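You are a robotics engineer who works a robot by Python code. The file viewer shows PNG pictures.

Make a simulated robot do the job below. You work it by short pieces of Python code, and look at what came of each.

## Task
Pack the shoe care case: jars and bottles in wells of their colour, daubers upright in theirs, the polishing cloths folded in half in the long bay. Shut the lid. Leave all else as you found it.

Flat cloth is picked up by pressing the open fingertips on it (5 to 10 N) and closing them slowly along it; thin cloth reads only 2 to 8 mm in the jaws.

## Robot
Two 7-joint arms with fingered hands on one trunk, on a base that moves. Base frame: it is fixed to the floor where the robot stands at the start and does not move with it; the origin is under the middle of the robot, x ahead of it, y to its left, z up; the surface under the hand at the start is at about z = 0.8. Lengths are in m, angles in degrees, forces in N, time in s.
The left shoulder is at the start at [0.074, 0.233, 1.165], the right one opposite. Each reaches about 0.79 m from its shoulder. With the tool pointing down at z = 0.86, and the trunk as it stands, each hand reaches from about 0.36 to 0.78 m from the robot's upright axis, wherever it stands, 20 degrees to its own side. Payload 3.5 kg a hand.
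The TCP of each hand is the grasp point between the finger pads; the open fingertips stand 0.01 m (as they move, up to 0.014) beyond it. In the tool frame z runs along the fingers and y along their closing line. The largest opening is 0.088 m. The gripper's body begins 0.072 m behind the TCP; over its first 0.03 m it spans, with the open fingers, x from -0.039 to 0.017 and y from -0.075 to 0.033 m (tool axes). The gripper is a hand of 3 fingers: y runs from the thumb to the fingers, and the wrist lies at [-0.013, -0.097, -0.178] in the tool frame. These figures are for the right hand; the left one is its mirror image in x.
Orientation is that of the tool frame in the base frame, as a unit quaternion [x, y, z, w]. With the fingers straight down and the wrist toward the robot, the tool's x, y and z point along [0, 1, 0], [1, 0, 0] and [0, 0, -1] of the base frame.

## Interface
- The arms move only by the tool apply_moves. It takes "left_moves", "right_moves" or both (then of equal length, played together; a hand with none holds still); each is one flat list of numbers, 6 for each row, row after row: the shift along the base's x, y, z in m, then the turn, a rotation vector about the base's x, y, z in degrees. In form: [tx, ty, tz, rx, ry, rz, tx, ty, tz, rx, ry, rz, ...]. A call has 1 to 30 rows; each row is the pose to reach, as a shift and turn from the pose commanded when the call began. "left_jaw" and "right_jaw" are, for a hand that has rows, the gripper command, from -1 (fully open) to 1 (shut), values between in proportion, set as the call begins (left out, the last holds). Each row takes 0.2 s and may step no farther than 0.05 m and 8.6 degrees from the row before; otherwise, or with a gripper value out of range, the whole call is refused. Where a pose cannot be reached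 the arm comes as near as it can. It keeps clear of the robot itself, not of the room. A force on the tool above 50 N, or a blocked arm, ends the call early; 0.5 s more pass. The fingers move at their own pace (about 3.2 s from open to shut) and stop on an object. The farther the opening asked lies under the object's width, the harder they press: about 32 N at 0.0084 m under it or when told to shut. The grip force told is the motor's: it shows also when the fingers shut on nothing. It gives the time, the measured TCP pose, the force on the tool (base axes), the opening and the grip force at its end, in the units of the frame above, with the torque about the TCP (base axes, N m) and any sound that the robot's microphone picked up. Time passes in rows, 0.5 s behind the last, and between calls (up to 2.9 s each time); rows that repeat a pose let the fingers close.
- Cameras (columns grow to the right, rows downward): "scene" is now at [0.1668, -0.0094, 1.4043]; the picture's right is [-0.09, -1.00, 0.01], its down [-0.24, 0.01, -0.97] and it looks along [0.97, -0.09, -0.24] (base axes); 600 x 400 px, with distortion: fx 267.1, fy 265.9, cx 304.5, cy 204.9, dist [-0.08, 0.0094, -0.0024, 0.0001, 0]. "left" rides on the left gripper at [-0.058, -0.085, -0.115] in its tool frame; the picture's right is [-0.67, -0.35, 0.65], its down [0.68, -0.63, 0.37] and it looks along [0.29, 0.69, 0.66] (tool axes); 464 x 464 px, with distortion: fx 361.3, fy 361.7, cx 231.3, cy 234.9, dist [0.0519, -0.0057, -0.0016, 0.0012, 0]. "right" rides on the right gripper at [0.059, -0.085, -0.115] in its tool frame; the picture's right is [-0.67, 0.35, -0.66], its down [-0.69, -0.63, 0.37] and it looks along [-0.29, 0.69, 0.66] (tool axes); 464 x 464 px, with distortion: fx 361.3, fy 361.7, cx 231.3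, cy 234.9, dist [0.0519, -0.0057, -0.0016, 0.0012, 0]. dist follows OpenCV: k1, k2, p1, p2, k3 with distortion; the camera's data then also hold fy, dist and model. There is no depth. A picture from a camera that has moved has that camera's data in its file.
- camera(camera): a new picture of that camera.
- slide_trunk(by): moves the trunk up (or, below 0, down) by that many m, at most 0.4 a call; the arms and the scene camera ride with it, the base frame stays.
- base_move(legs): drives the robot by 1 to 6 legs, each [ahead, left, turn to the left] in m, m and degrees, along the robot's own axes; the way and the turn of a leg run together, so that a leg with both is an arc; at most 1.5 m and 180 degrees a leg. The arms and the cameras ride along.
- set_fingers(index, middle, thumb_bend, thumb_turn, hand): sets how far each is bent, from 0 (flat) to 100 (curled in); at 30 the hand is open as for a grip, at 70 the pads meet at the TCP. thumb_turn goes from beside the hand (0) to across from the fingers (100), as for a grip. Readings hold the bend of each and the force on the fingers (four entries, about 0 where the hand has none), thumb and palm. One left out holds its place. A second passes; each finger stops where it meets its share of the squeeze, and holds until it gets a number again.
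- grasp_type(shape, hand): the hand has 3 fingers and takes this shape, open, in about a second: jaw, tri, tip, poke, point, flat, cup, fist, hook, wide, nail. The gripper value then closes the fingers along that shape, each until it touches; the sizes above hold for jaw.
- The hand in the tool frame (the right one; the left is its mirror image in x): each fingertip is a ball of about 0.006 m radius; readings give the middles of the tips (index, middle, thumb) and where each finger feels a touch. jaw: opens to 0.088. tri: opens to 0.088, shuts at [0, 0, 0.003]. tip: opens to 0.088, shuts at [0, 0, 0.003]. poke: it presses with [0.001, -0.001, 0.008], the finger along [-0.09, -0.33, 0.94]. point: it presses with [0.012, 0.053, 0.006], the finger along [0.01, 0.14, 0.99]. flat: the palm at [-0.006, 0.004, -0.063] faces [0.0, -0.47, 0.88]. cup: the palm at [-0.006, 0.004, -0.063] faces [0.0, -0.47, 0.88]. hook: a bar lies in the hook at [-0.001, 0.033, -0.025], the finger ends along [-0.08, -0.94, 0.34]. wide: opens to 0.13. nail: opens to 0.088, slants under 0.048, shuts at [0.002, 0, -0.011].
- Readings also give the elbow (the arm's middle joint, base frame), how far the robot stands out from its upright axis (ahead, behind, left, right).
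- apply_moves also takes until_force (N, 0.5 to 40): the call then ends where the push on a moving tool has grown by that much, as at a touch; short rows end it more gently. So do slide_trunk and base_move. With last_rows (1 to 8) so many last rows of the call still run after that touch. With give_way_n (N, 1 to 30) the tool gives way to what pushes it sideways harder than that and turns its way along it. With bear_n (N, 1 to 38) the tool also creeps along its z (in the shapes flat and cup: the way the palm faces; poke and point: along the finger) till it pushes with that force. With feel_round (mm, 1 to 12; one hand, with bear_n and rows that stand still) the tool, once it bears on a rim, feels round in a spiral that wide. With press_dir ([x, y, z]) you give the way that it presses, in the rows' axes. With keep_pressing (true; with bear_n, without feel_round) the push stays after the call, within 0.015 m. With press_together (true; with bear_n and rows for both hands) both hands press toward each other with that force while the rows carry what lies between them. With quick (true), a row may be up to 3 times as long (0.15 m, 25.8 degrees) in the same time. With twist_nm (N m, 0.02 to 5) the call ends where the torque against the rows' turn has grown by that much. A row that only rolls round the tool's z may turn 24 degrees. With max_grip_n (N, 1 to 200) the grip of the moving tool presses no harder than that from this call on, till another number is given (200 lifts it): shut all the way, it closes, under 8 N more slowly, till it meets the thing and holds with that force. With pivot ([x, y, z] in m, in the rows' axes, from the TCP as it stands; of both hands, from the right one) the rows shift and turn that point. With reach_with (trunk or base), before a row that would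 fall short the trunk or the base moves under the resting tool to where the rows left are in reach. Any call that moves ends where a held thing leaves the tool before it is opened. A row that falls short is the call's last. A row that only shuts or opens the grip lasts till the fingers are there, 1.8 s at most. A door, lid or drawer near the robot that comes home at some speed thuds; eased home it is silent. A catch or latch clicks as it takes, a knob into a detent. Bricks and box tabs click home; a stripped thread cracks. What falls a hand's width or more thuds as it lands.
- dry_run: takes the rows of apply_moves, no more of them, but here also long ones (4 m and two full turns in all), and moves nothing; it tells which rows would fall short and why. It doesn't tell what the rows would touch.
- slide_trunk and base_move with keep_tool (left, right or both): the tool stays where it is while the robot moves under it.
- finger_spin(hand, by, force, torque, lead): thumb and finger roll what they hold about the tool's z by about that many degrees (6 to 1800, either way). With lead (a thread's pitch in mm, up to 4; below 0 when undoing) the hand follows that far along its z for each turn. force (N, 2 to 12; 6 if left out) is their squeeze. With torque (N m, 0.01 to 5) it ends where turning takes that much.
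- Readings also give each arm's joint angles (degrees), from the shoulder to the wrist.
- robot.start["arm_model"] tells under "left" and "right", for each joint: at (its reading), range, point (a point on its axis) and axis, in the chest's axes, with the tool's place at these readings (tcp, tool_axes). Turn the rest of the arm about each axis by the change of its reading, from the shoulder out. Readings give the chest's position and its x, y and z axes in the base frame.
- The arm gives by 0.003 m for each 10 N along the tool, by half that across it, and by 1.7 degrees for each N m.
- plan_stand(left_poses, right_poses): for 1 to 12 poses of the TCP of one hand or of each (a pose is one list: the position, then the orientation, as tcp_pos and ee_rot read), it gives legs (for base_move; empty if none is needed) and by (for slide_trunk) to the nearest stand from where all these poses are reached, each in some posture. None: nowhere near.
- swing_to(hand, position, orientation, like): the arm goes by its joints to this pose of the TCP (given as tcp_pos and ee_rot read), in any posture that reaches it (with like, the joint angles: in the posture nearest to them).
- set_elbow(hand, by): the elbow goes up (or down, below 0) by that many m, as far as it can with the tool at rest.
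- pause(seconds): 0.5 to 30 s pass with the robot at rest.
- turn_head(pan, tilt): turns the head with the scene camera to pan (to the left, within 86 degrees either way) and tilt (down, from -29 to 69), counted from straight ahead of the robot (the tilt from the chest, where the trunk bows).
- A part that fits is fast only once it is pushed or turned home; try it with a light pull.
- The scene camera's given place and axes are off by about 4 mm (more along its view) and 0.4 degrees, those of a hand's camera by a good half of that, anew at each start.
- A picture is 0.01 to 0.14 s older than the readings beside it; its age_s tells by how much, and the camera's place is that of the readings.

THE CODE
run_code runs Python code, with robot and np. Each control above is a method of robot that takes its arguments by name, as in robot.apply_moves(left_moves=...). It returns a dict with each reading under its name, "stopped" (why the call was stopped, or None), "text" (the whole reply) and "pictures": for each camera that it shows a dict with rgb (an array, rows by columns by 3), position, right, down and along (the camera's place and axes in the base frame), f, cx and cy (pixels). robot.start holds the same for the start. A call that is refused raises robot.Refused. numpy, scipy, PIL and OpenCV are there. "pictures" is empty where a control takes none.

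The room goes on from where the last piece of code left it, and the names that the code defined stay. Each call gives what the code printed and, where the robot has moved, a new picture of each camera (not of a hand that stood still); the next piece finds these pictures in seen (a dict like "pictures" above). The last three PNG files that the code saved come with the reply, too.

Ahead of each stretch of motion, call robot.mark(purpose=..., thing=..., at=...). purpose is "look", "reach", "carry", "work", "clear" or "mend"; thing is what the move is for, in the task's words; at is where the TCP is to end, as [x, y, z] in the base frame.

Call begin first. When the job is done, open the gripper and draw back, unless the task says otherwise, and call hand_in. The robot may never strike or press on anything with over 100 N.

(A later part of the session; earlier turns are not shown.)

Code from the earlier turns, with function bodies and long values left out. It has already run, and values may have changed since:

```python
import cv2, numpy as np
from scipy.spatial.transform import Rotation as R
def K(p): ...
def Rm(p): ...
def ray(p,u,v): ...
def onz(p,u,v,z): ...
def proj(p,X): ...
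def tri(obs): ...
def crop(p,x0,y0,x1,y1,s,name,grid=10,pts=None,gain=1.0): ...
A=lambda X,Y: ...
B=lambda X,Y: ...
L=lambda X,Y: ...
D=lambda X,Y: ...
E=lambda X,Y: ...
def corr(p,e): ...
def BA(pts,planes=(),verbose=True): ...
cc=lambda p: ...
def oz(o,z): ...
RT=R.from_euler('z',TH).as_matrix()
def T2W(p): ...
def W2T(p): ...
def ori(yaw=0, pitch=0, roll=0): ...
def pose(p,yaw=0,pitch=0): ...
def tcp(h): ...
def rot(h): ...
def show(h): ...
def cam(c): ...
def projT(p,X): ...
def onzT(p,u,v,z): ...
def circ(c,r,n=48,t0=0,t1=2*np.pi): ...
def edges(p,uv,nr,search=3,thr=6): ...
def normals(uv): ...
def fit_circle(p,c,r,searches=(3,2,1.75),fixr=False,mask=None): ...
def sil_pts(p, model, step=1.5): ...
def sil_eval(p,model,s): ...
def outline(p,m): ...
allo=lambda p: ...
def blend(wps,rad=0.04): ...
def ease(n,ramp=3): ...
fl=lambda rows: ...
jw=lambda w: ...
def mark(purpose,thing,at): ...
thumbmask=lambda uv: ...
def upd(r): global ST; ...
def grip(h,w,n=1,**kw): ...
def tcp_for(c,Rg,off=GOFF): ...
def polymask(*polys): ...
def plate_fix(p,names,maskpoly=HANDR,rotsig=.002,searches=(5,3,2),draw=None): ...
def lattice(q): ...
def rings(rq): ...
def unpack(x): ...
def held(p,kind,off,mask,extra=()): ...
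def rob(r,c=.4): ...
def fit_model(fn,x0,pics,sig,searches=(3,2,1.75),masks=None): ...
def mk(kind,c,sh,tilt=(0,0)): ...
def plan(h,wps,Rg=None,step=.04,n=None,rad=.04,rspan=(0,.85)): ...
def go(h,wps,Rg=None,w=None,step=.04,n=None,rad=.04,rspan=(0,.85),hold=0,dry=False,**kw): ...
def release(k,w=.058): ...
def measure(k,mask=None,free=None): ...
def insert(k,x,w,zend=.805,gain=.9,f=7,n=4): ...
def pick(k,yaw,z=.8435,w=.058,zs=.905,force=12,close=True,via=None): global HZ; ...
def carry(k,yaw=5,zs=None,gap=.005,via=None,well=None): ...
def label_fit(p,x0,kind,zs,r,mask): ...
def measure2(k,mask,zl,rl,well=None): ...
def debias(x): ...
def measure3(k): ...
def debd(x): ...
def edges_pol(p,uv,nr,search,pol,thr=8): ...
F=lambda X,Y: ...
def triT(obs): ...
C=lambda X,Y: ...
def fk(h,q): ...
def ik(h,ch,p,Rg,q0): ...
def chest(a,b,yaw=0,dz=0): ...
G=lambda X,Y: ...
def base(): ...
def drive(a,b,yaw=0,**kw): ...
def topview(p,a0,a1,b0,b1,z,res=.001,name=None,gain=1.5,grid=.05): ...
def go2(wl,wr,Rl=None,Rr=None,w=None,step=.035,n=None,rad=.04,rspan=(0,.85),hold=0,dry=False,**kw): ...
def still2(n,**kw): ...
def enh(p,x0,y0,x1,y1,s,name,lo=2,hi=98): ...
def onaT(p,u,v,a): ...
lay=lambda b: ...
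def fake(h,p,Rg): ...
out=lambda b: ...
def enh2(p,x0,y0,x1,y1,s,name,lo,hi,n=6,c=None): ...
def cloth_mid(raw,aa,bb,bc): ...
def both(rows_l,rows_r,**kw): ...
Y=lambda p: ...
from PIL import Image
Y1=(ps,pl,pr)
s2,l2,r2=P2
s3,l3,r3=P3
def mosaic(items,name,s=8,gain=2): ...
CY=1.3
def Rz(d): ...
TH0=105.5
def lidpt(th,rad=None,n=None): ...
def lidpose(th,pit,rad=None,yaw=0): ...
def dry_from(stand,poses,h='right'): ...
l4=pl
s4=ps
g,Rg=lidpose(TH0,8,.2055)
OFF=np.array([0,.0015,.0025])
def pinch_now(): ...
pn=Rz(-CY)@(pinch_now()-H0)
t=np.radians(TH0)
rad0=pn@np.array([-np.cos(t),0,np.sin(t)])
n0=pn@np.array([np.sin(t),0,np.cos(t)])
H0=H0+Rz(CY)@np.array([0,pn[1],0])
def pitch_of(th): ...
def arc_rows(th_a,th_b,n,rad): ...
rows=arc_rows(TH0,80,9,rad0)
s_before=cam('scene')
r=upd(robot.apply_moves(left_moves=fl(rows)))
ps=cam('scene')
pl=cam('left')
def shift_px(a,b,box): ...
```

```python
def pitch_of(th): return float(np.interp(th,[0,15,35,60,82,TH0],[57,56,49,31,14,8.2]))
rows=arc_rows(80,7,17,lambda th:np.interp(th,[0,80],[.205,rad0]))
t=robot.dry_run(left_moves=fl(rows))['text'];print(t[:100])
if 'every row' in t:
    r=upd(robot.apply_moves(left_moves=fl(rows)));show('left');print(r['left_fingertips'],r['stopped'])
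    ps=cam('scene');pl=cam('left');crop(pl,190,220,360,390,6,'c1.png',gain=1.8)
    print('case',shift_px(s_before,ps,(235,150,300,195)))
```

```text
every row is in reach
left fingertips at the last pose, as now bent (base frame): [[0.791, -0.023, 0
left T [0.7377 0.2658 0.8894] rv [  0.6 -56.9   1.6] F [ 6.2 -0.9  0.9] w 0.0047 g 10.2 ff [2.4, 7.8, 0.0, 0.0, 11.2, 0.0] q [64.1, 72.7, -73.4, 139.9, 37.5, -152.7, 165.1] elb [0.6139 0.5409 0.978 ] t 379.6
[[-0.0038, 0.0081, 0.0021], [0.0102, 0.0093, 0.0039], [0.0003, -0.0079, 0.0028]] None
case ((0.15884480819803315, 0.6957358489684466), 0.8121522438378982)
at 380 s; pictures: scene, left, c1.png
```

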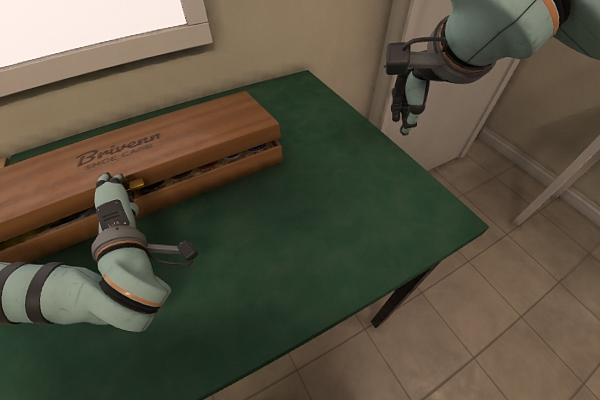

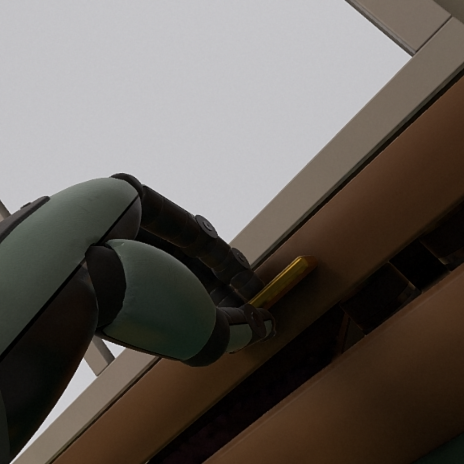

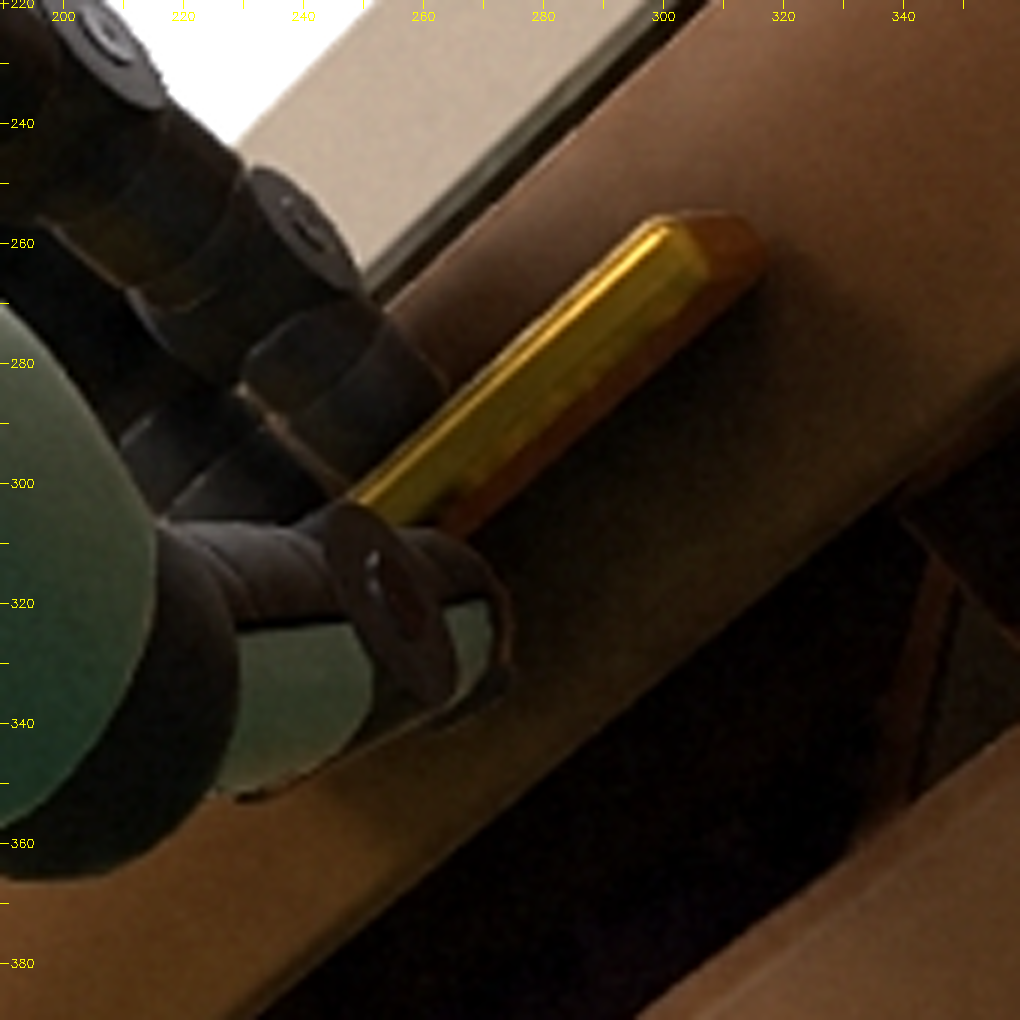

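```python
p0=tcp('left');R_=rot('left');rows=[]
for th in np.linspace(7,-1,9)[1:]:
    Rw=ori(CY+.2,57);p=lidpt(th,.204)-RT.T@Rw@OFF
    rows.append(np.r_[RT@(p-p0),np.degrees(R.from_matrix(Rw@R_.T).as_rotvec())])
rows=np.array(rows);t=robot.dry_run(left_moves=fl(rows))['text'];print(t[:200])
if 'every row' in t:
    r=upd(robot.apply_moves(left_moves=fl(rows),until_force=7));show('left');print(r['left_fingertips'],r['stopped'])
    print([l for l in r['text'].split('\n') if 'click' in l or 'sound' in l or 'thud' in l or 'heard' in l])
    ps=cam('scene');pl=cam('left');crop(pl,160,160,464,464,3,'c1.png',gain=2.2,grid=20)
    crop(ps,0,80,300,280,4,'c2.png',gain=1.7,grid=20)
```

```text
every row is in reach
left fingertips at the last pose, as now bent (base frame): [[0.788, -0.022, 0.865], [0.795, -0.01, 0.864], [0.782, -0.015, 0.851]]
STOPPED: stopped in row 7 (left hand): the force on the tool changed by as much as was asked; the commanded pose now lies on the row's line, as far along as the tool got
left T [0.7347 0.2655 0.87  ] rv [  0.9 -57.2   1.7] F [-0.6  1.4  1.6] w 0.0043 g 9.7 ff [2.8, 8.0, 0.1, 0.1, 11.5, 0.1] q [55.6, 69.0, -67.6, 137.4, 26.6, -147.0, 156.9] elb [0.6027 0.5452 0.945 ] t 381.6
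[[-0.0048, 0.0079, 0.0033], [0.0102, 0.0093, 0.0039], [0.0007, -0.0098, 0.0033]] stopped in row 7 (left hand): the force on the tool changed by as much as was asked; the commanded pose now lies on the row's line, as far along as the tool got
[]
at 382 s; pictures: scene, left, c1.png, c2.png
```

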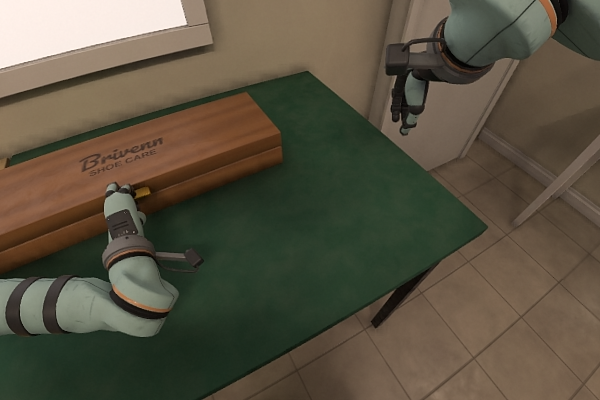

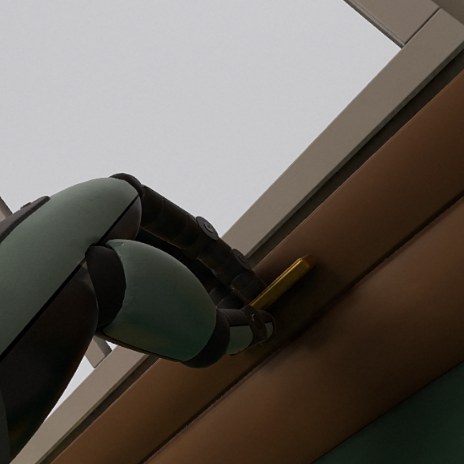

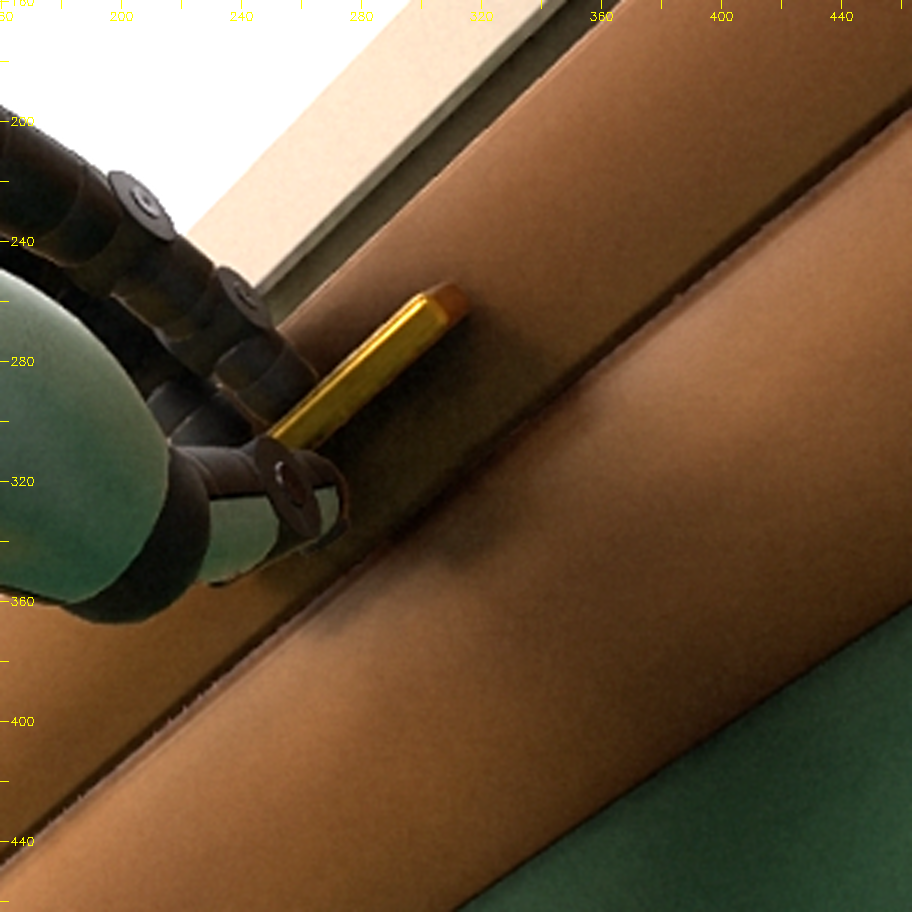

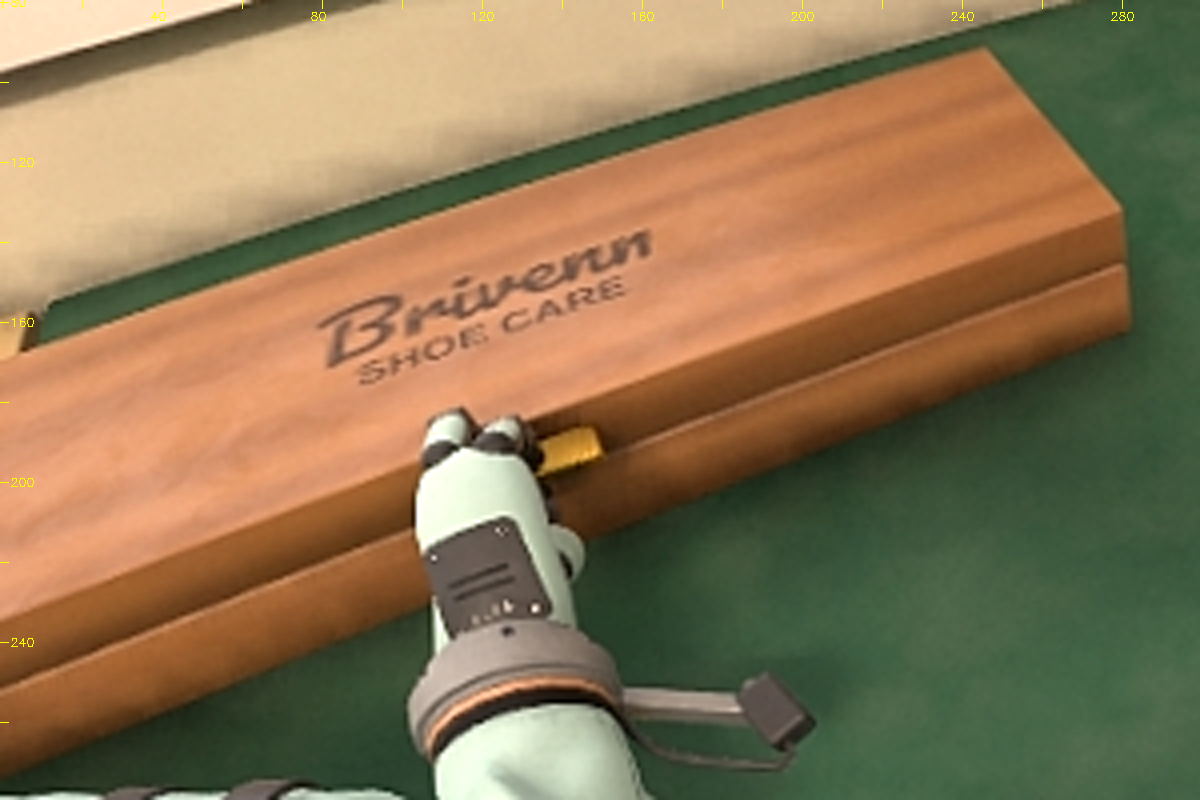

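```python
print(pinch_now())
rows=np.array([np.r_[RT@np.array([0,0,-dz]),0,0,0] for dz in np.arange(1,7)*.0018])
t=robot.dry_run(left_moves=fl(rows))['text'];print(t[:200])
if 'every row' in t:
    r=upd(robot.apply_moves(left_moves=fl(rows),until_force=8));show('left');print(r['left_fingertips'],r['stopped'])
    print([l for l in r['text'].split('\n') if 'click' in l or 'sound' in l or 'thud' in l or 'heard' in l])
    ps=cam('scene');pl=cam('left');crop(pl,160,160,464,464,3,'c1.png',gain=2.2,grid=20)
    print(pinch_now())
```

```text
[0.7377 0.2656 0.8699]
every row is in reach
left fingertips at the last pose, as now bent (base frame): [[0.79, -0.023, 0.864], [0.796, -0.01, 0.864], [0.783, -0.015, 0.85]]
STOPPED: stopped in row 5 (left hand): the force on the tool changed by as much as was asked; the commanded pose now lies on the row's line, as far along as the tool got
left T [0.7349 0.2659 0.8695] rv [  0.9 -57.    1.3] F [-2.2  0.8  2.2] w 0.0051 g 10.2 ff [3.0, 8.4, 0.0, 0.0, 11.2, 0.1] q [52.3, 68.3, -63.8, 137.4, 22.4, -143.1, 151.6] elb [0.5968 0.5493 0.935 ] t 383.0
[[-0.0051, 0.0076, 0.0023], [0.009, 0.0098, 0.0039], [0.0014, -0.008, 0.0032]] stopped in row 5 (left hand): the force on the tool changed by as much as was asked; the commanded pose now lies on the row's line, as far along as the tool got
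[]
[0.7378 0.266  0.8694]
at 383 s; pictures: scene, c1.png
```

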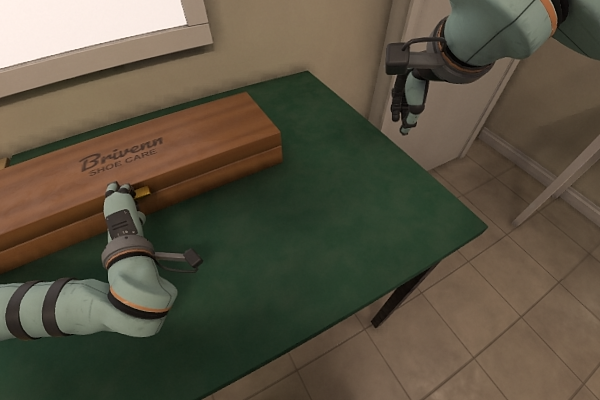

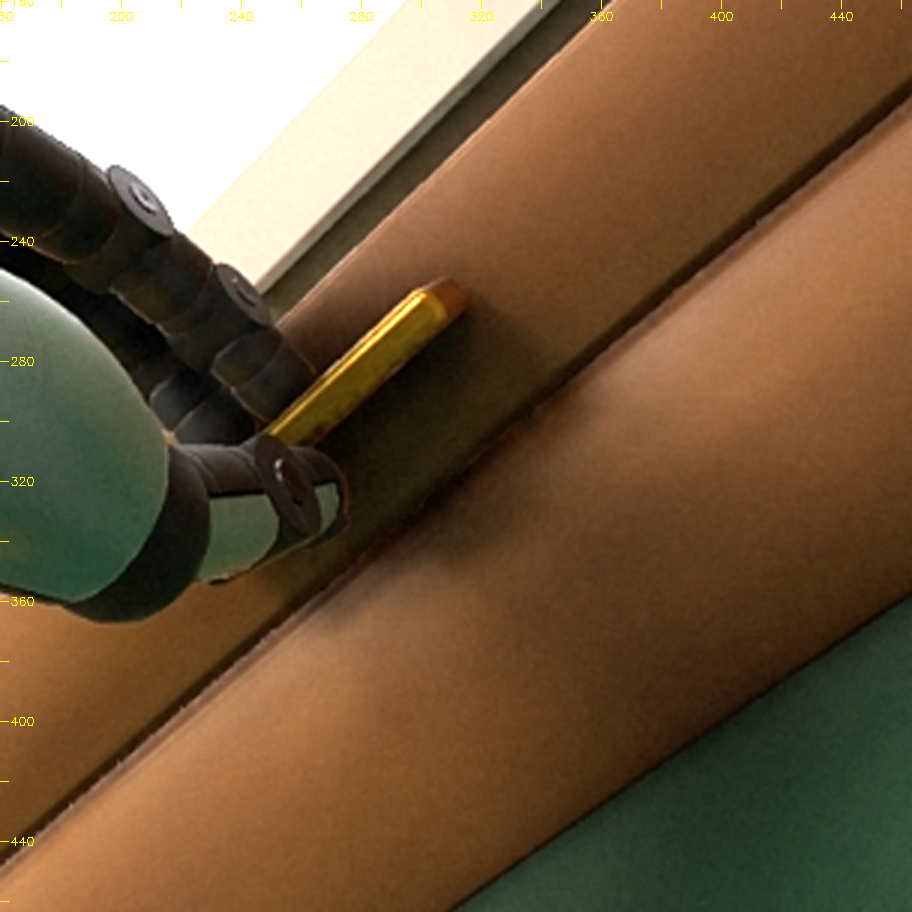

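```python
crop(pl,370,170,464,264,11,'c1.png',gain=2.6,grid=10)
crop(ps,225,80,300,175,11,'c2.png',gain=1.7,grid=10)
aw=.7475
for nm,(u,v) in dict(seam_lid=(440,205),seam=(440,211.5),seam_body=(440,216),top=(340,182),bottom=(400,391),tabR=(301,260)).items():
    print(nm,onaT(pl,u,v,aw))
for z in (.884,.888,.892):
    print(z,onzT(ps,246.3,91.5,z),onzT(ps,279.7,132,z))
print(onzT(ps,281,145.5,.848),onzT(ps,282,161.5,.80),onzT(s4,247.5,104.5,.848),onzT(s4,280.5,145,.848))
print(r['text'][:900])
```

```text
seam_lid [0.7475 0.1856 0.8472]
seam [0.7475 0.1872 0.8454]
seam_body [0.7475 0.1883 0.8442]
top [0.7475 0.2042 0.8793]
bottom [0.7475 0.2454 0.803 ]
tabR [0.7475 0.2385 0.8665]
0.884 [ 0.9482 -0.0285  0.884 ] [ 0.7604 -0.0314  0.884 ]
0.888 [ 0.9409 -0.0265  0.888 ] [ 0.7553 -0.0294  0.888 ]
0.892 [ 0.9336 -0.0245  0.892 ] [ 0.7503 -0.0273  0.892 ]
[ 0.7611 -0.0322  0.848 ] [ 0.7631 -0.0322  0.8   ] [ 0.9485 -0.026   0.848 ] [ 0.763  -0.0317  0.848 ]
clock: 383.0
left_tcp_pos: [0.7814, -0.0151, 0.8695]
left_ee_rot: [0.718, 0.507, 0.277, 0.389]
left_ft_force: [-1.8, 1.5, 2.2]
left_ft_torque: [0.21, -0.05, -0.28]
left_gripper_width: 0.0051
left_grip_force: 10.2
left_shape: jaw
left_bend: [70.0, 66.0, 69.0, 100.0]
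left_finger forces: [3.0, 8.4, 0.0, 0.0, 11.2, 0.1]
left_fingertips: [[-0.0051, 0.0076, 0.0023], [0.009, 0.0098, 0.0039], [0.0014, -0.008, 0.0032]]
left_touch: [[-0.0049, 0.0055, 0.0047], [0.0091, 0.0081, 0.0111], [0.0015, -0.0056, 0.0007]]
left_joint angles: [52.3, 68.3, -63.8, 137.4, 22.4, -143.1, 151.6]
left_elbow: [0.754, 0.299, 0.935]
right_tcp_pos: [0.4724, -0.3261, 1.0004]
right_ee_rot: [0.937, 0.349, 0.0, 0.0]
right_ft_force: [-0.6, 1.4, 0.2]
right_ft_torque: [-0.17, 0.09, 0.0]
right_gripper_width: 0.0175
right_grip_force: 0.2
right_shape: jaw
right_bend: [63.0, 63.0, 62.0, 100.0]
right_finger forces: [0.0, 0.0, 0.0, 0
at 383 s; pictures: c1.png, c2.png
```

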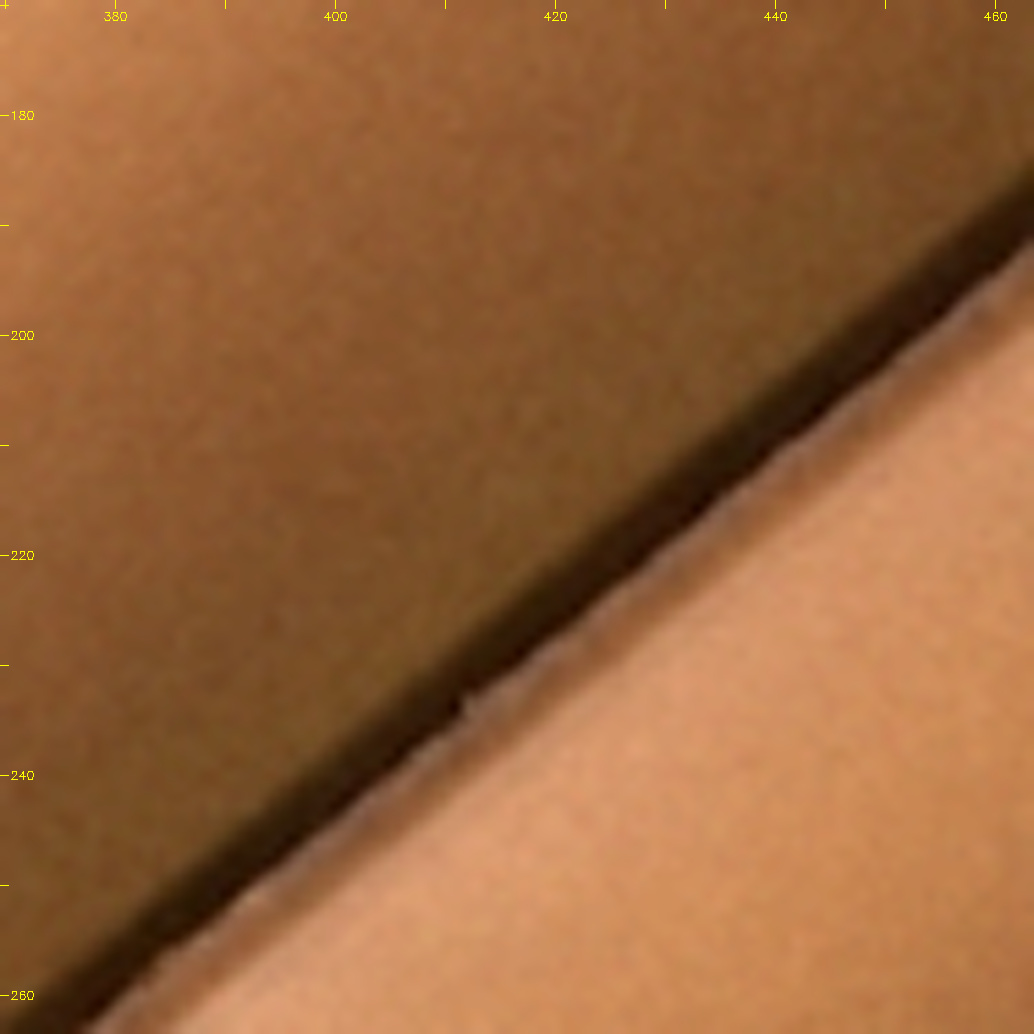

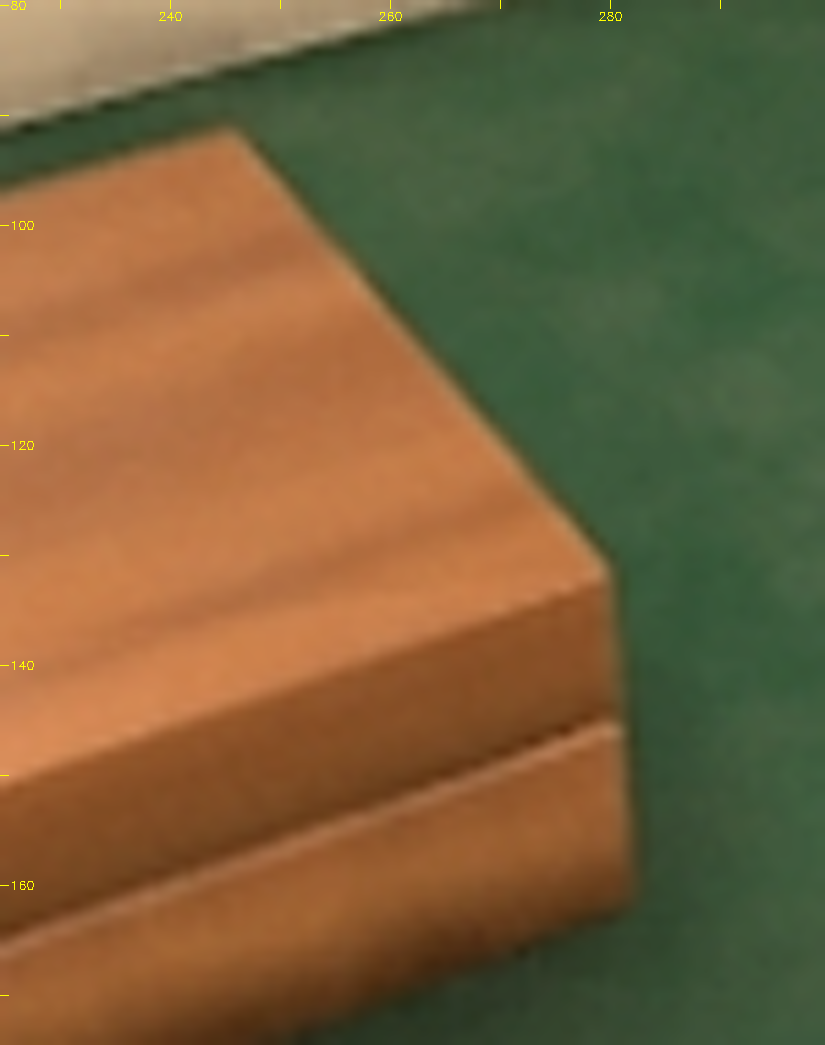

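```python
wps=[[.700,.266,.873],[.655,.28,.92],[.62,.31,1.0]]
rows=plan('left',wps,ori(0,10),.025,None,.025,(.12,1))
rows=np.vstack([np.r_[RT@np.array([-.001,0,0]),0,0,0],rows])
print(np.round(rows[:5],4),len(rows))
t=robot.dry_run(left_moves=fl(rows))['text'];print(t[:260])
if 'every row' in t:
    mark('clear','lid of the shoe care case',wps[-1])
    s_b=cam('scene')
    r=upd(robot.apply_moves(left_moves=fl(rows),right_moves=[0.]*6*len(rows),left_jaw=-1,right_jaw=-1,max_grip_n=200));show('left');show('right');print(r['stopped'])
    print([l for l in r['text'].split('\n') if 'click' in l or 'sound' in l or 'thud' in l or 'heard' in l])
    ps=cam('scene');pl=cam('left')
    print('case',shift_px(s_b,ps,(215,80,305,175)))
    crop(ps,0,60,320,300,4,'c2.png',gain=1.7,grid=20)
```

```text
[[-0.0009  0.0004  0.      0.      0.      0.    ]
 [-0.0064  0.0025  0.0007  0.      0.     -0.    ]
 [-0.0192  0.0075  0.0022  0.      0.     -0.    ]
 [-0.0359  0.0161  0.0103  1.755   4.8213 -0.1517]
 [-0.0505  0.0267  0.0263  4.0585 11.1493 -0.3509]] 12
left hand would fall short: row 4, 5, 6, 7, 8, 9, 10, 11, 12 (row 4: joint 4 at its end (1 is at the shoulder); short by 0.004 m and 1.0 degrees; the last pose is in reach with the trunk moved by -0.05 m; with reach_with the robot looks for a place from which
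at 383 s; pictures: scene
```

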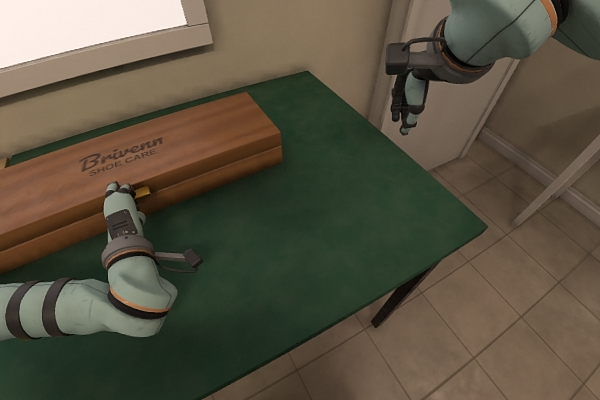

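```python
for wps in ([[.703,.260,.873],[.68,.22,.92],[.64,.14,1.0]],[[.708,.255,.873],[.69,.20,.92],[.65,.10,1.0]]):
    rows=plan('left',wps,ori(-20,5),.028,None,.025,(.1,.95))
    rows=np.vstack([np.r_[RT@np.array([-.001,0,0]),0,0,0],rows])
    t=robot.dry_run(left_moves=fl(rows))['text'];print(len(rows),t[:260])
    if 'every row' in t: break
print(np.round(rows[:5],4))
if 'every row' in t:
    mark('clear','lid of the shoe care case',wps[-1])
    s_b=cam('scene')
    r=upd(robot.apply_moves(left_moves=fl(rows),right_moves=[0.]*6*len(rows),left_jaw=-1,right_jaw=-1,max_grip_n=200));show('left');show('right');print(r['stopped'])
    print([l for l in r['text'].split('\n') if 'click' in l or 'sound' in l or 'thud' in l or 'heard' in l])
    ps=cam('scene');pl=cam('left')
    crop(ps,0,60,320,300,4,'c2.png',gain=1.7,grid=20)
```

```text
14 left hand would fall short: row 5, 6, 7, 8, 9, 10, 11, 12, 13, 14 (row 5: joint 4 at its end (1 is at the shoulder); short by 0.015 m and 5.0 degrees; another posture of the arm reaches the last pose; with reach_with the robot looks for a place from which the 
14 left hand would fall short: row 11, 12, 13, 14 (row 11: the arm would meet the robot's body; short by 0.018 m and 5.0 degrees; another posture of the arm reaches the last pose; with reach_with the robot looks for a place from which the rows are in reach)
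left 
[[-0.0009  0.0004  0.      0.      0.      0.    ]
 [-0.0067 -0.0001  0.0008  0.      0.     -0.    ]
 [-0.02   -0.0009  0.0029  0.      0.     -0.    ]
 [-0.0354 -0.0094  0.0126  2.2338  3.8649 -1.7032]
 [-0.0475 -0.0233  0.0273  5.3335  9.2281 -4.0667]]
at 383 s; pictures: scene
```

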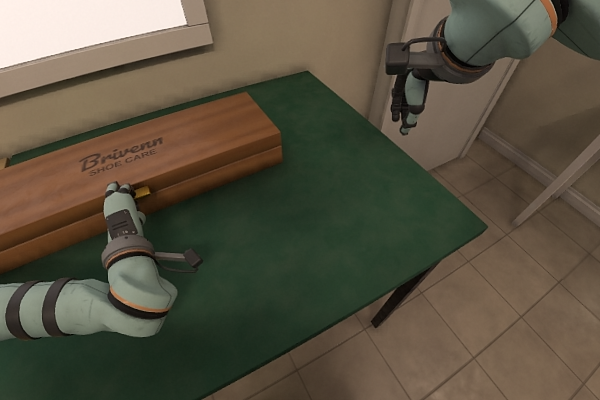

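```python
ok=False
for wps,Rg in (([[.706,.262,.873],[.70,.24,.93],[.68,.17,1.02]],ori(-10,0)),([[.708,.262,.873],[.705,.25,.93],[.70,.22,1.03]],ori(0,0)),([[.708,.265,.873],[.71,.27,.93],[.71,.28,1.04]],ori(0,5))):
    rows=plan('left',wps,Rg,.028,None,.022,(.1,.95))
    rows=np.vstack([np.r_[RT@np.array([-.001,0,0]),0,0,0],rows])
    t=robot.dry_run(left_moves=fl(rows))['text'];print(len(rows),t[:200])
    if 'every row' in t: ok=True;break
print(np.round(np.c_[rows[:,:3]@RT,rows[:,3:]],4)[:7])
if ok:
    mark('clear','lid of the shoe care case',wps[-1])
    s_b=cam('scene')
    r=upd(robot.apply_moves(left_moves=fl(rows),right_moves=[0.]*6*len(rows),left_jaw=-1,right_jaw=-1,max_grip_n=200));show('left');show('right');print(r['stopped'])
    print([l for l in r['text'].split('\n') if 'click' in l or 'sound' in l or 'thud' in l or 'heard' in l])
    ps=cam('scene');pl=cam('left')
    crop(ps,0,60,320,300,4,'c2.png',gain=1.7,grid=20)
```

```text
14 left hand would fall short: row 5, 6, 7, 8, 9, 10, 11, 12, 13, 14 (row 5: joint 4 at its end (1 is at the shoulder); short by 0.009 m and 3.0 degrees; another posture of the arm reaches the last pose;
14 left hand would fall short: row 5, 6, 7, 8, 9, 10, 11, 12, 13, 14 (row 5: joint 4 at its end (1 is at the shoulder); short by 0.006 m and 2.0 degrees; another posture of the arm reaches the last pose;
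13 left hand would fall short: row 5, 6, 7, 8, 9, 10, 11, 12, 13 (row 5: joint 4 at its end (1 is at the shoulder); short by 0.02 m and 6.0 degrees; another posture of the arm reaches the last pose; with
[[-0.001  -0.      0.      0.      0.      0.    ]
 [-0.006  -0.0002  0.0008  0.      0.     -0.    ]
 [-0.0178 -0.0006  0.003   0.      0.     -0.    ]
 [-0.026   0.0004  0.0183  1.925   5.2814 -0.1472]
 [-0.0257  0.0022  0.0394  4.2708 11.7172 -0.3266]
 [-0.0251  0.0041  0.0604  6.6165 18.153  -0.5059]
 [-0.0249  0.006   0.0815  8.9623 24.5888 -0.6853]]
at 383 s; pictures: scene
```

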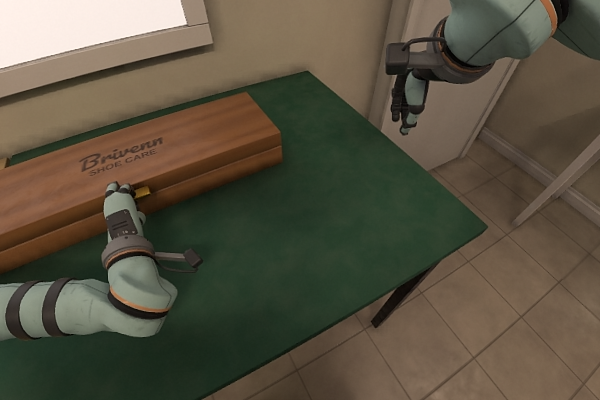

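```python
rows=np.array([np.r_[RT@np.array([da,db,dz]),0,0,0] for da,db,dz in ((-.001,0,0),(-.007,-.002,0),(-.017,-.008,.001),(-.026,-.016,.002))])
t=robot.dry_run(left_moves=fl(rows))['text'];print(t[:200])
if 'every row' in t:
    mark('clear','lid of the shoe care case',[.55,.25,.872])
    s_b=cam('scene')
    r=upd(robot.apply_moves(left_moves=fl(rows),right_moves=[0.]*6*len(rows),left_jaw=-1,right_jaw=-1,max_grip_n=200));show('left');show('right');print(r['stopped'])
    s_a=cam('scene');print('case',shift_px(s_b,s_a,(215,80,305,175)))
    if r['stopped'] is None and r['left_gripper_width']>.015:
        c,hd=base();r=drive(c[0]-.16,c[1],hd);print(r['stopped'])
    print([l for l in r['text'].split('\n') if 'click' in l or 'sound' in l or 'thud' in l or 'heard' in l])
    ps=cam('scene');pl=cam('left')
    crop(ps,0,40,340,300,3,'c2.png',gain=1.7,grid=20)
```

```text
every row is in reach
left fingertips at the last pose, as now bent (base frame): [[0.759, -0.029, 0.876], [0.766, -0.017, 0.876], [0.753, -0.021, 0.862]]
left T [0.7123 0.2491 0.8701] rv [  0.7 -56.5   1.3] F [1.1 0.7 2.2] w 0.0831 g 0.1 ff [0.0, 0.1, 0.1, 0.1, 0.0, 0.1] q [46.7, 60.2, -57.5, 138.9, 17.8, -145.5, 143.7] elb [0.5851 0.5352 0.892 ] t 387.3
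heard thud
right T [ 0.5582 -0.1351  1.0003] rv [  0.1   0.1 -28.3] F [-1.1 -0.3  1.6] w 0.0835 g 0.1 ff [0.0, 0.1, 0.0, 0.1, 0.1, 0.1] q [126.6, 70.8, -86.9, 114.4, -126.0, 89.6, -132.1] elb [ 0.2281 -0.2649  1.182 ] t 387.3
heard thud
None
case ((0.30469611429493426, -0.15772507360532728), 0.9664892779456244)
base (array([-0.0242,  0.2489]), np.float64(-28.071183721477347)) [0.0666, 0.241, -49.1]
left T [0.552  0.2522 0.8697] rv [  0.9 -56.5   1.6] F [2.  1.5 2.7] w 0.0831 g 0.0 ff [0.0, 0.0, 0.1, 0.1, 0.0, 0.0] q [46.8, 60.2, -57.5, 138.8, 17.8, -145.5, 143.7] elb [0.4235 0.5375 0.892 ] t 389.3
right T [ 0.399  -0.1325  1.    ] rv [  0.1   0.1 -28.1] F [-0.1  2.8 -0.3] w 0.0835 g 0.1 ff [0.0, 0.1, 0.1, 0.1, 0.1, 0.0] q [126.6, 70.8, -86.9, 114.4, -126.0, 89.5, -132.1] elb [ 0.0688 -0.2628  1.182 ] t 389.3
None
[]
at 389 s; pictures: scene, right, left, c2.png
```

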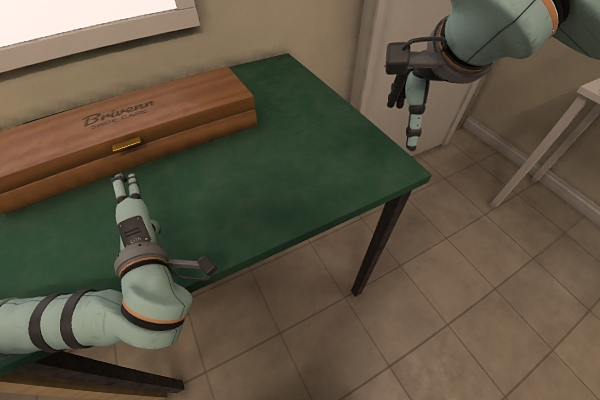

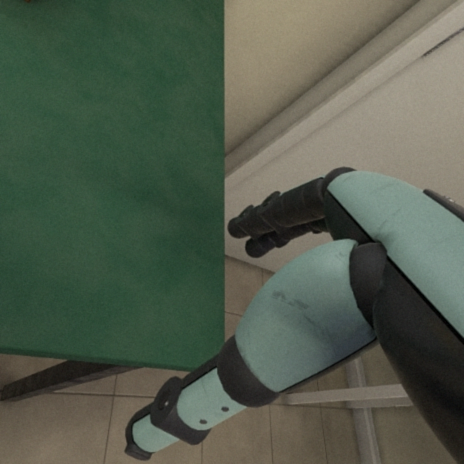

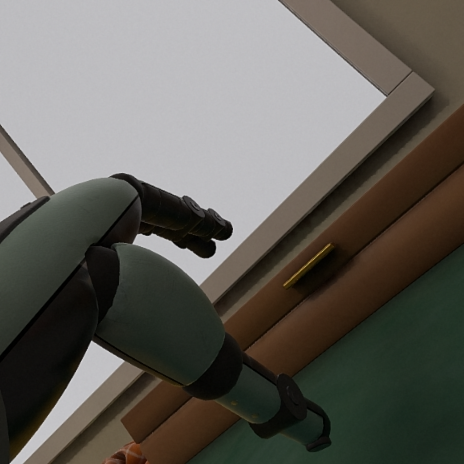

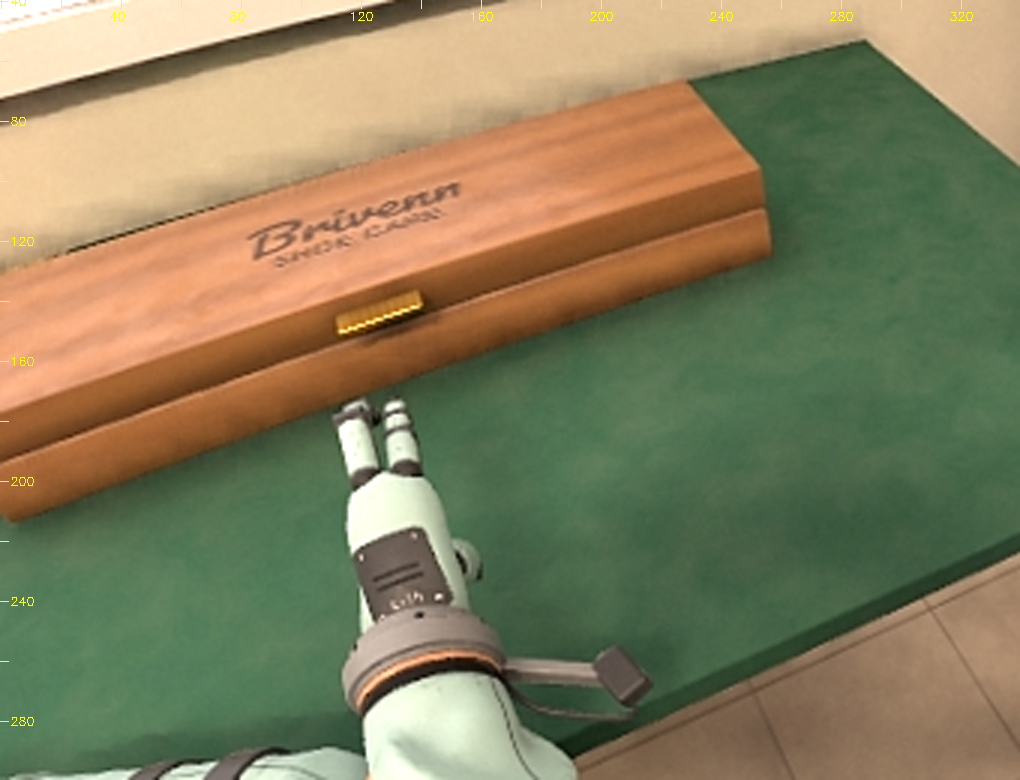

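```python
mark('look','shut case and its surroundings',tcp('left'))
r=upd(robot.turn_head(pan=48,tilt=30))
pf=cam('scene');pl=cam('left')
Image.fromarray(np.clip(pf['rgb']*1.4,0,255).astype('uint8')).resize((1200,800),Image.LANCZOS).save('s_now.png')
A,_,_=topview(Y1[0],.38,1.1,-.1,1.35,.82,res=.0015);B,_,_=topview(pf,.38,1.1,-.1,1.35,.82,res=.0015)
Image.fromarray(np.clip(np.concatenate([A,B],0)*1.5,0,255).astype('uint8')).save('cmp.png')
crop(pl,100,130,464,464,3,'c1.png',gain=2.4,grid=20)
```

```text
at 391 s; pictures: scene, s_now.png, cmp.png, c1.png
```

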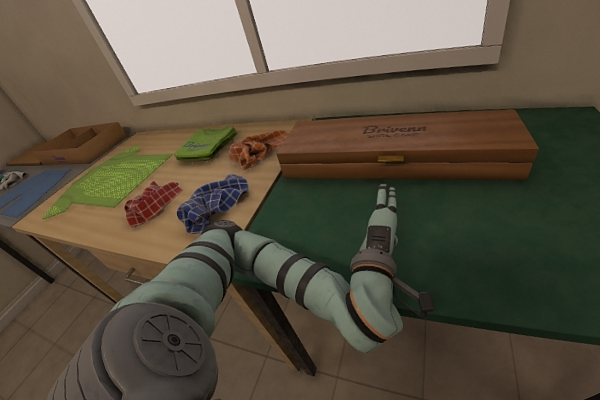

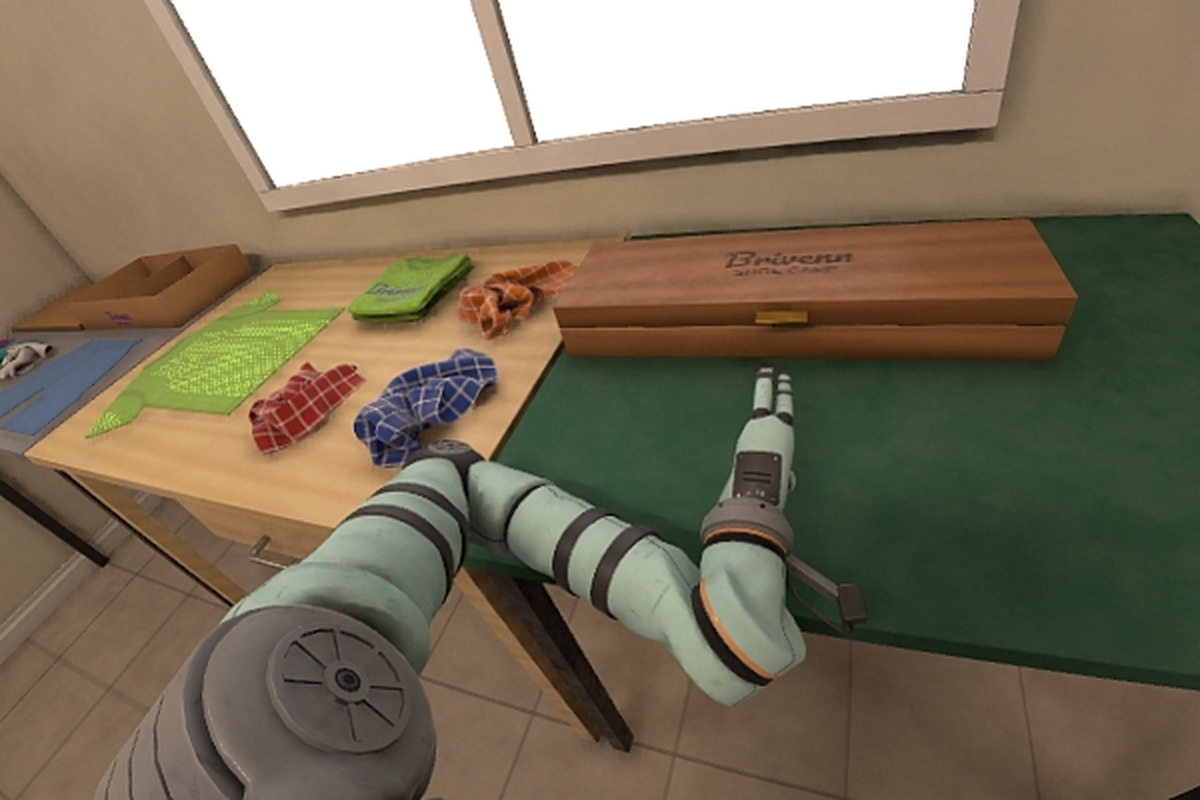

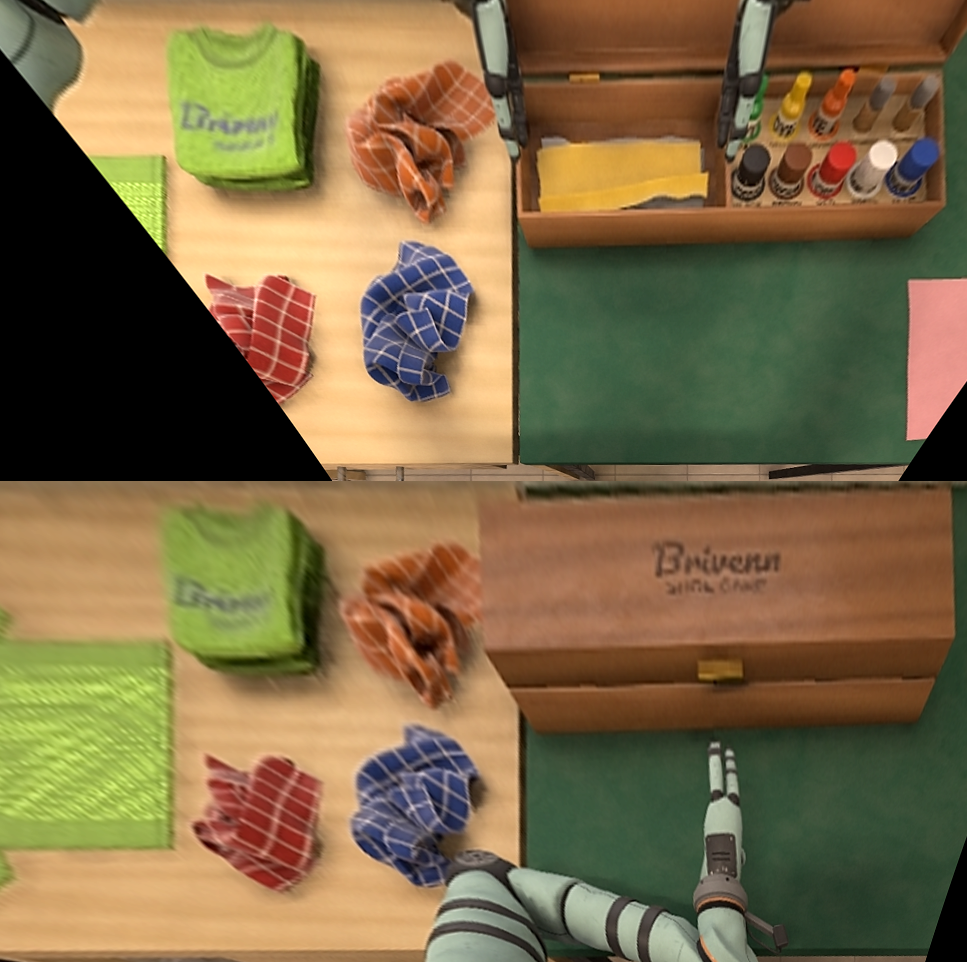

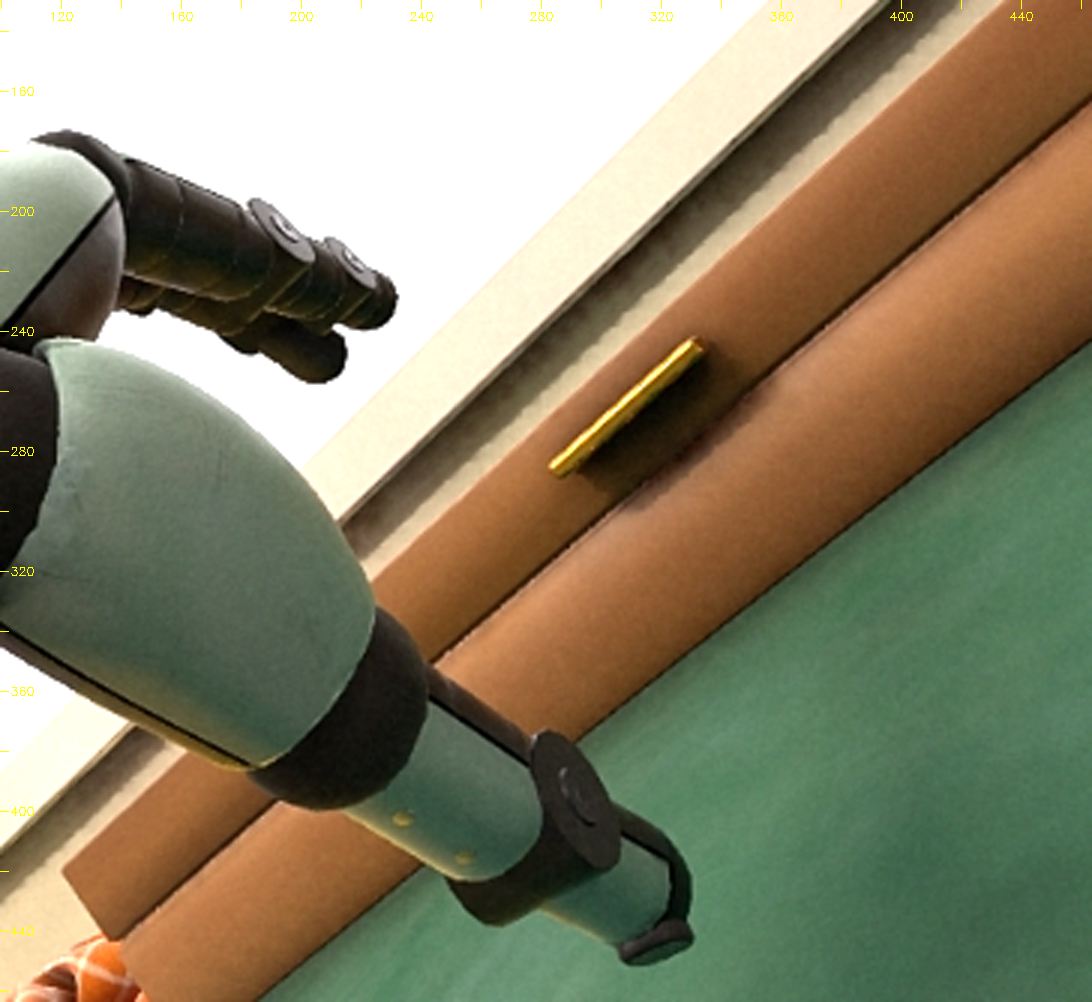

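Request:
hand_in()

```text
Handed in.
```

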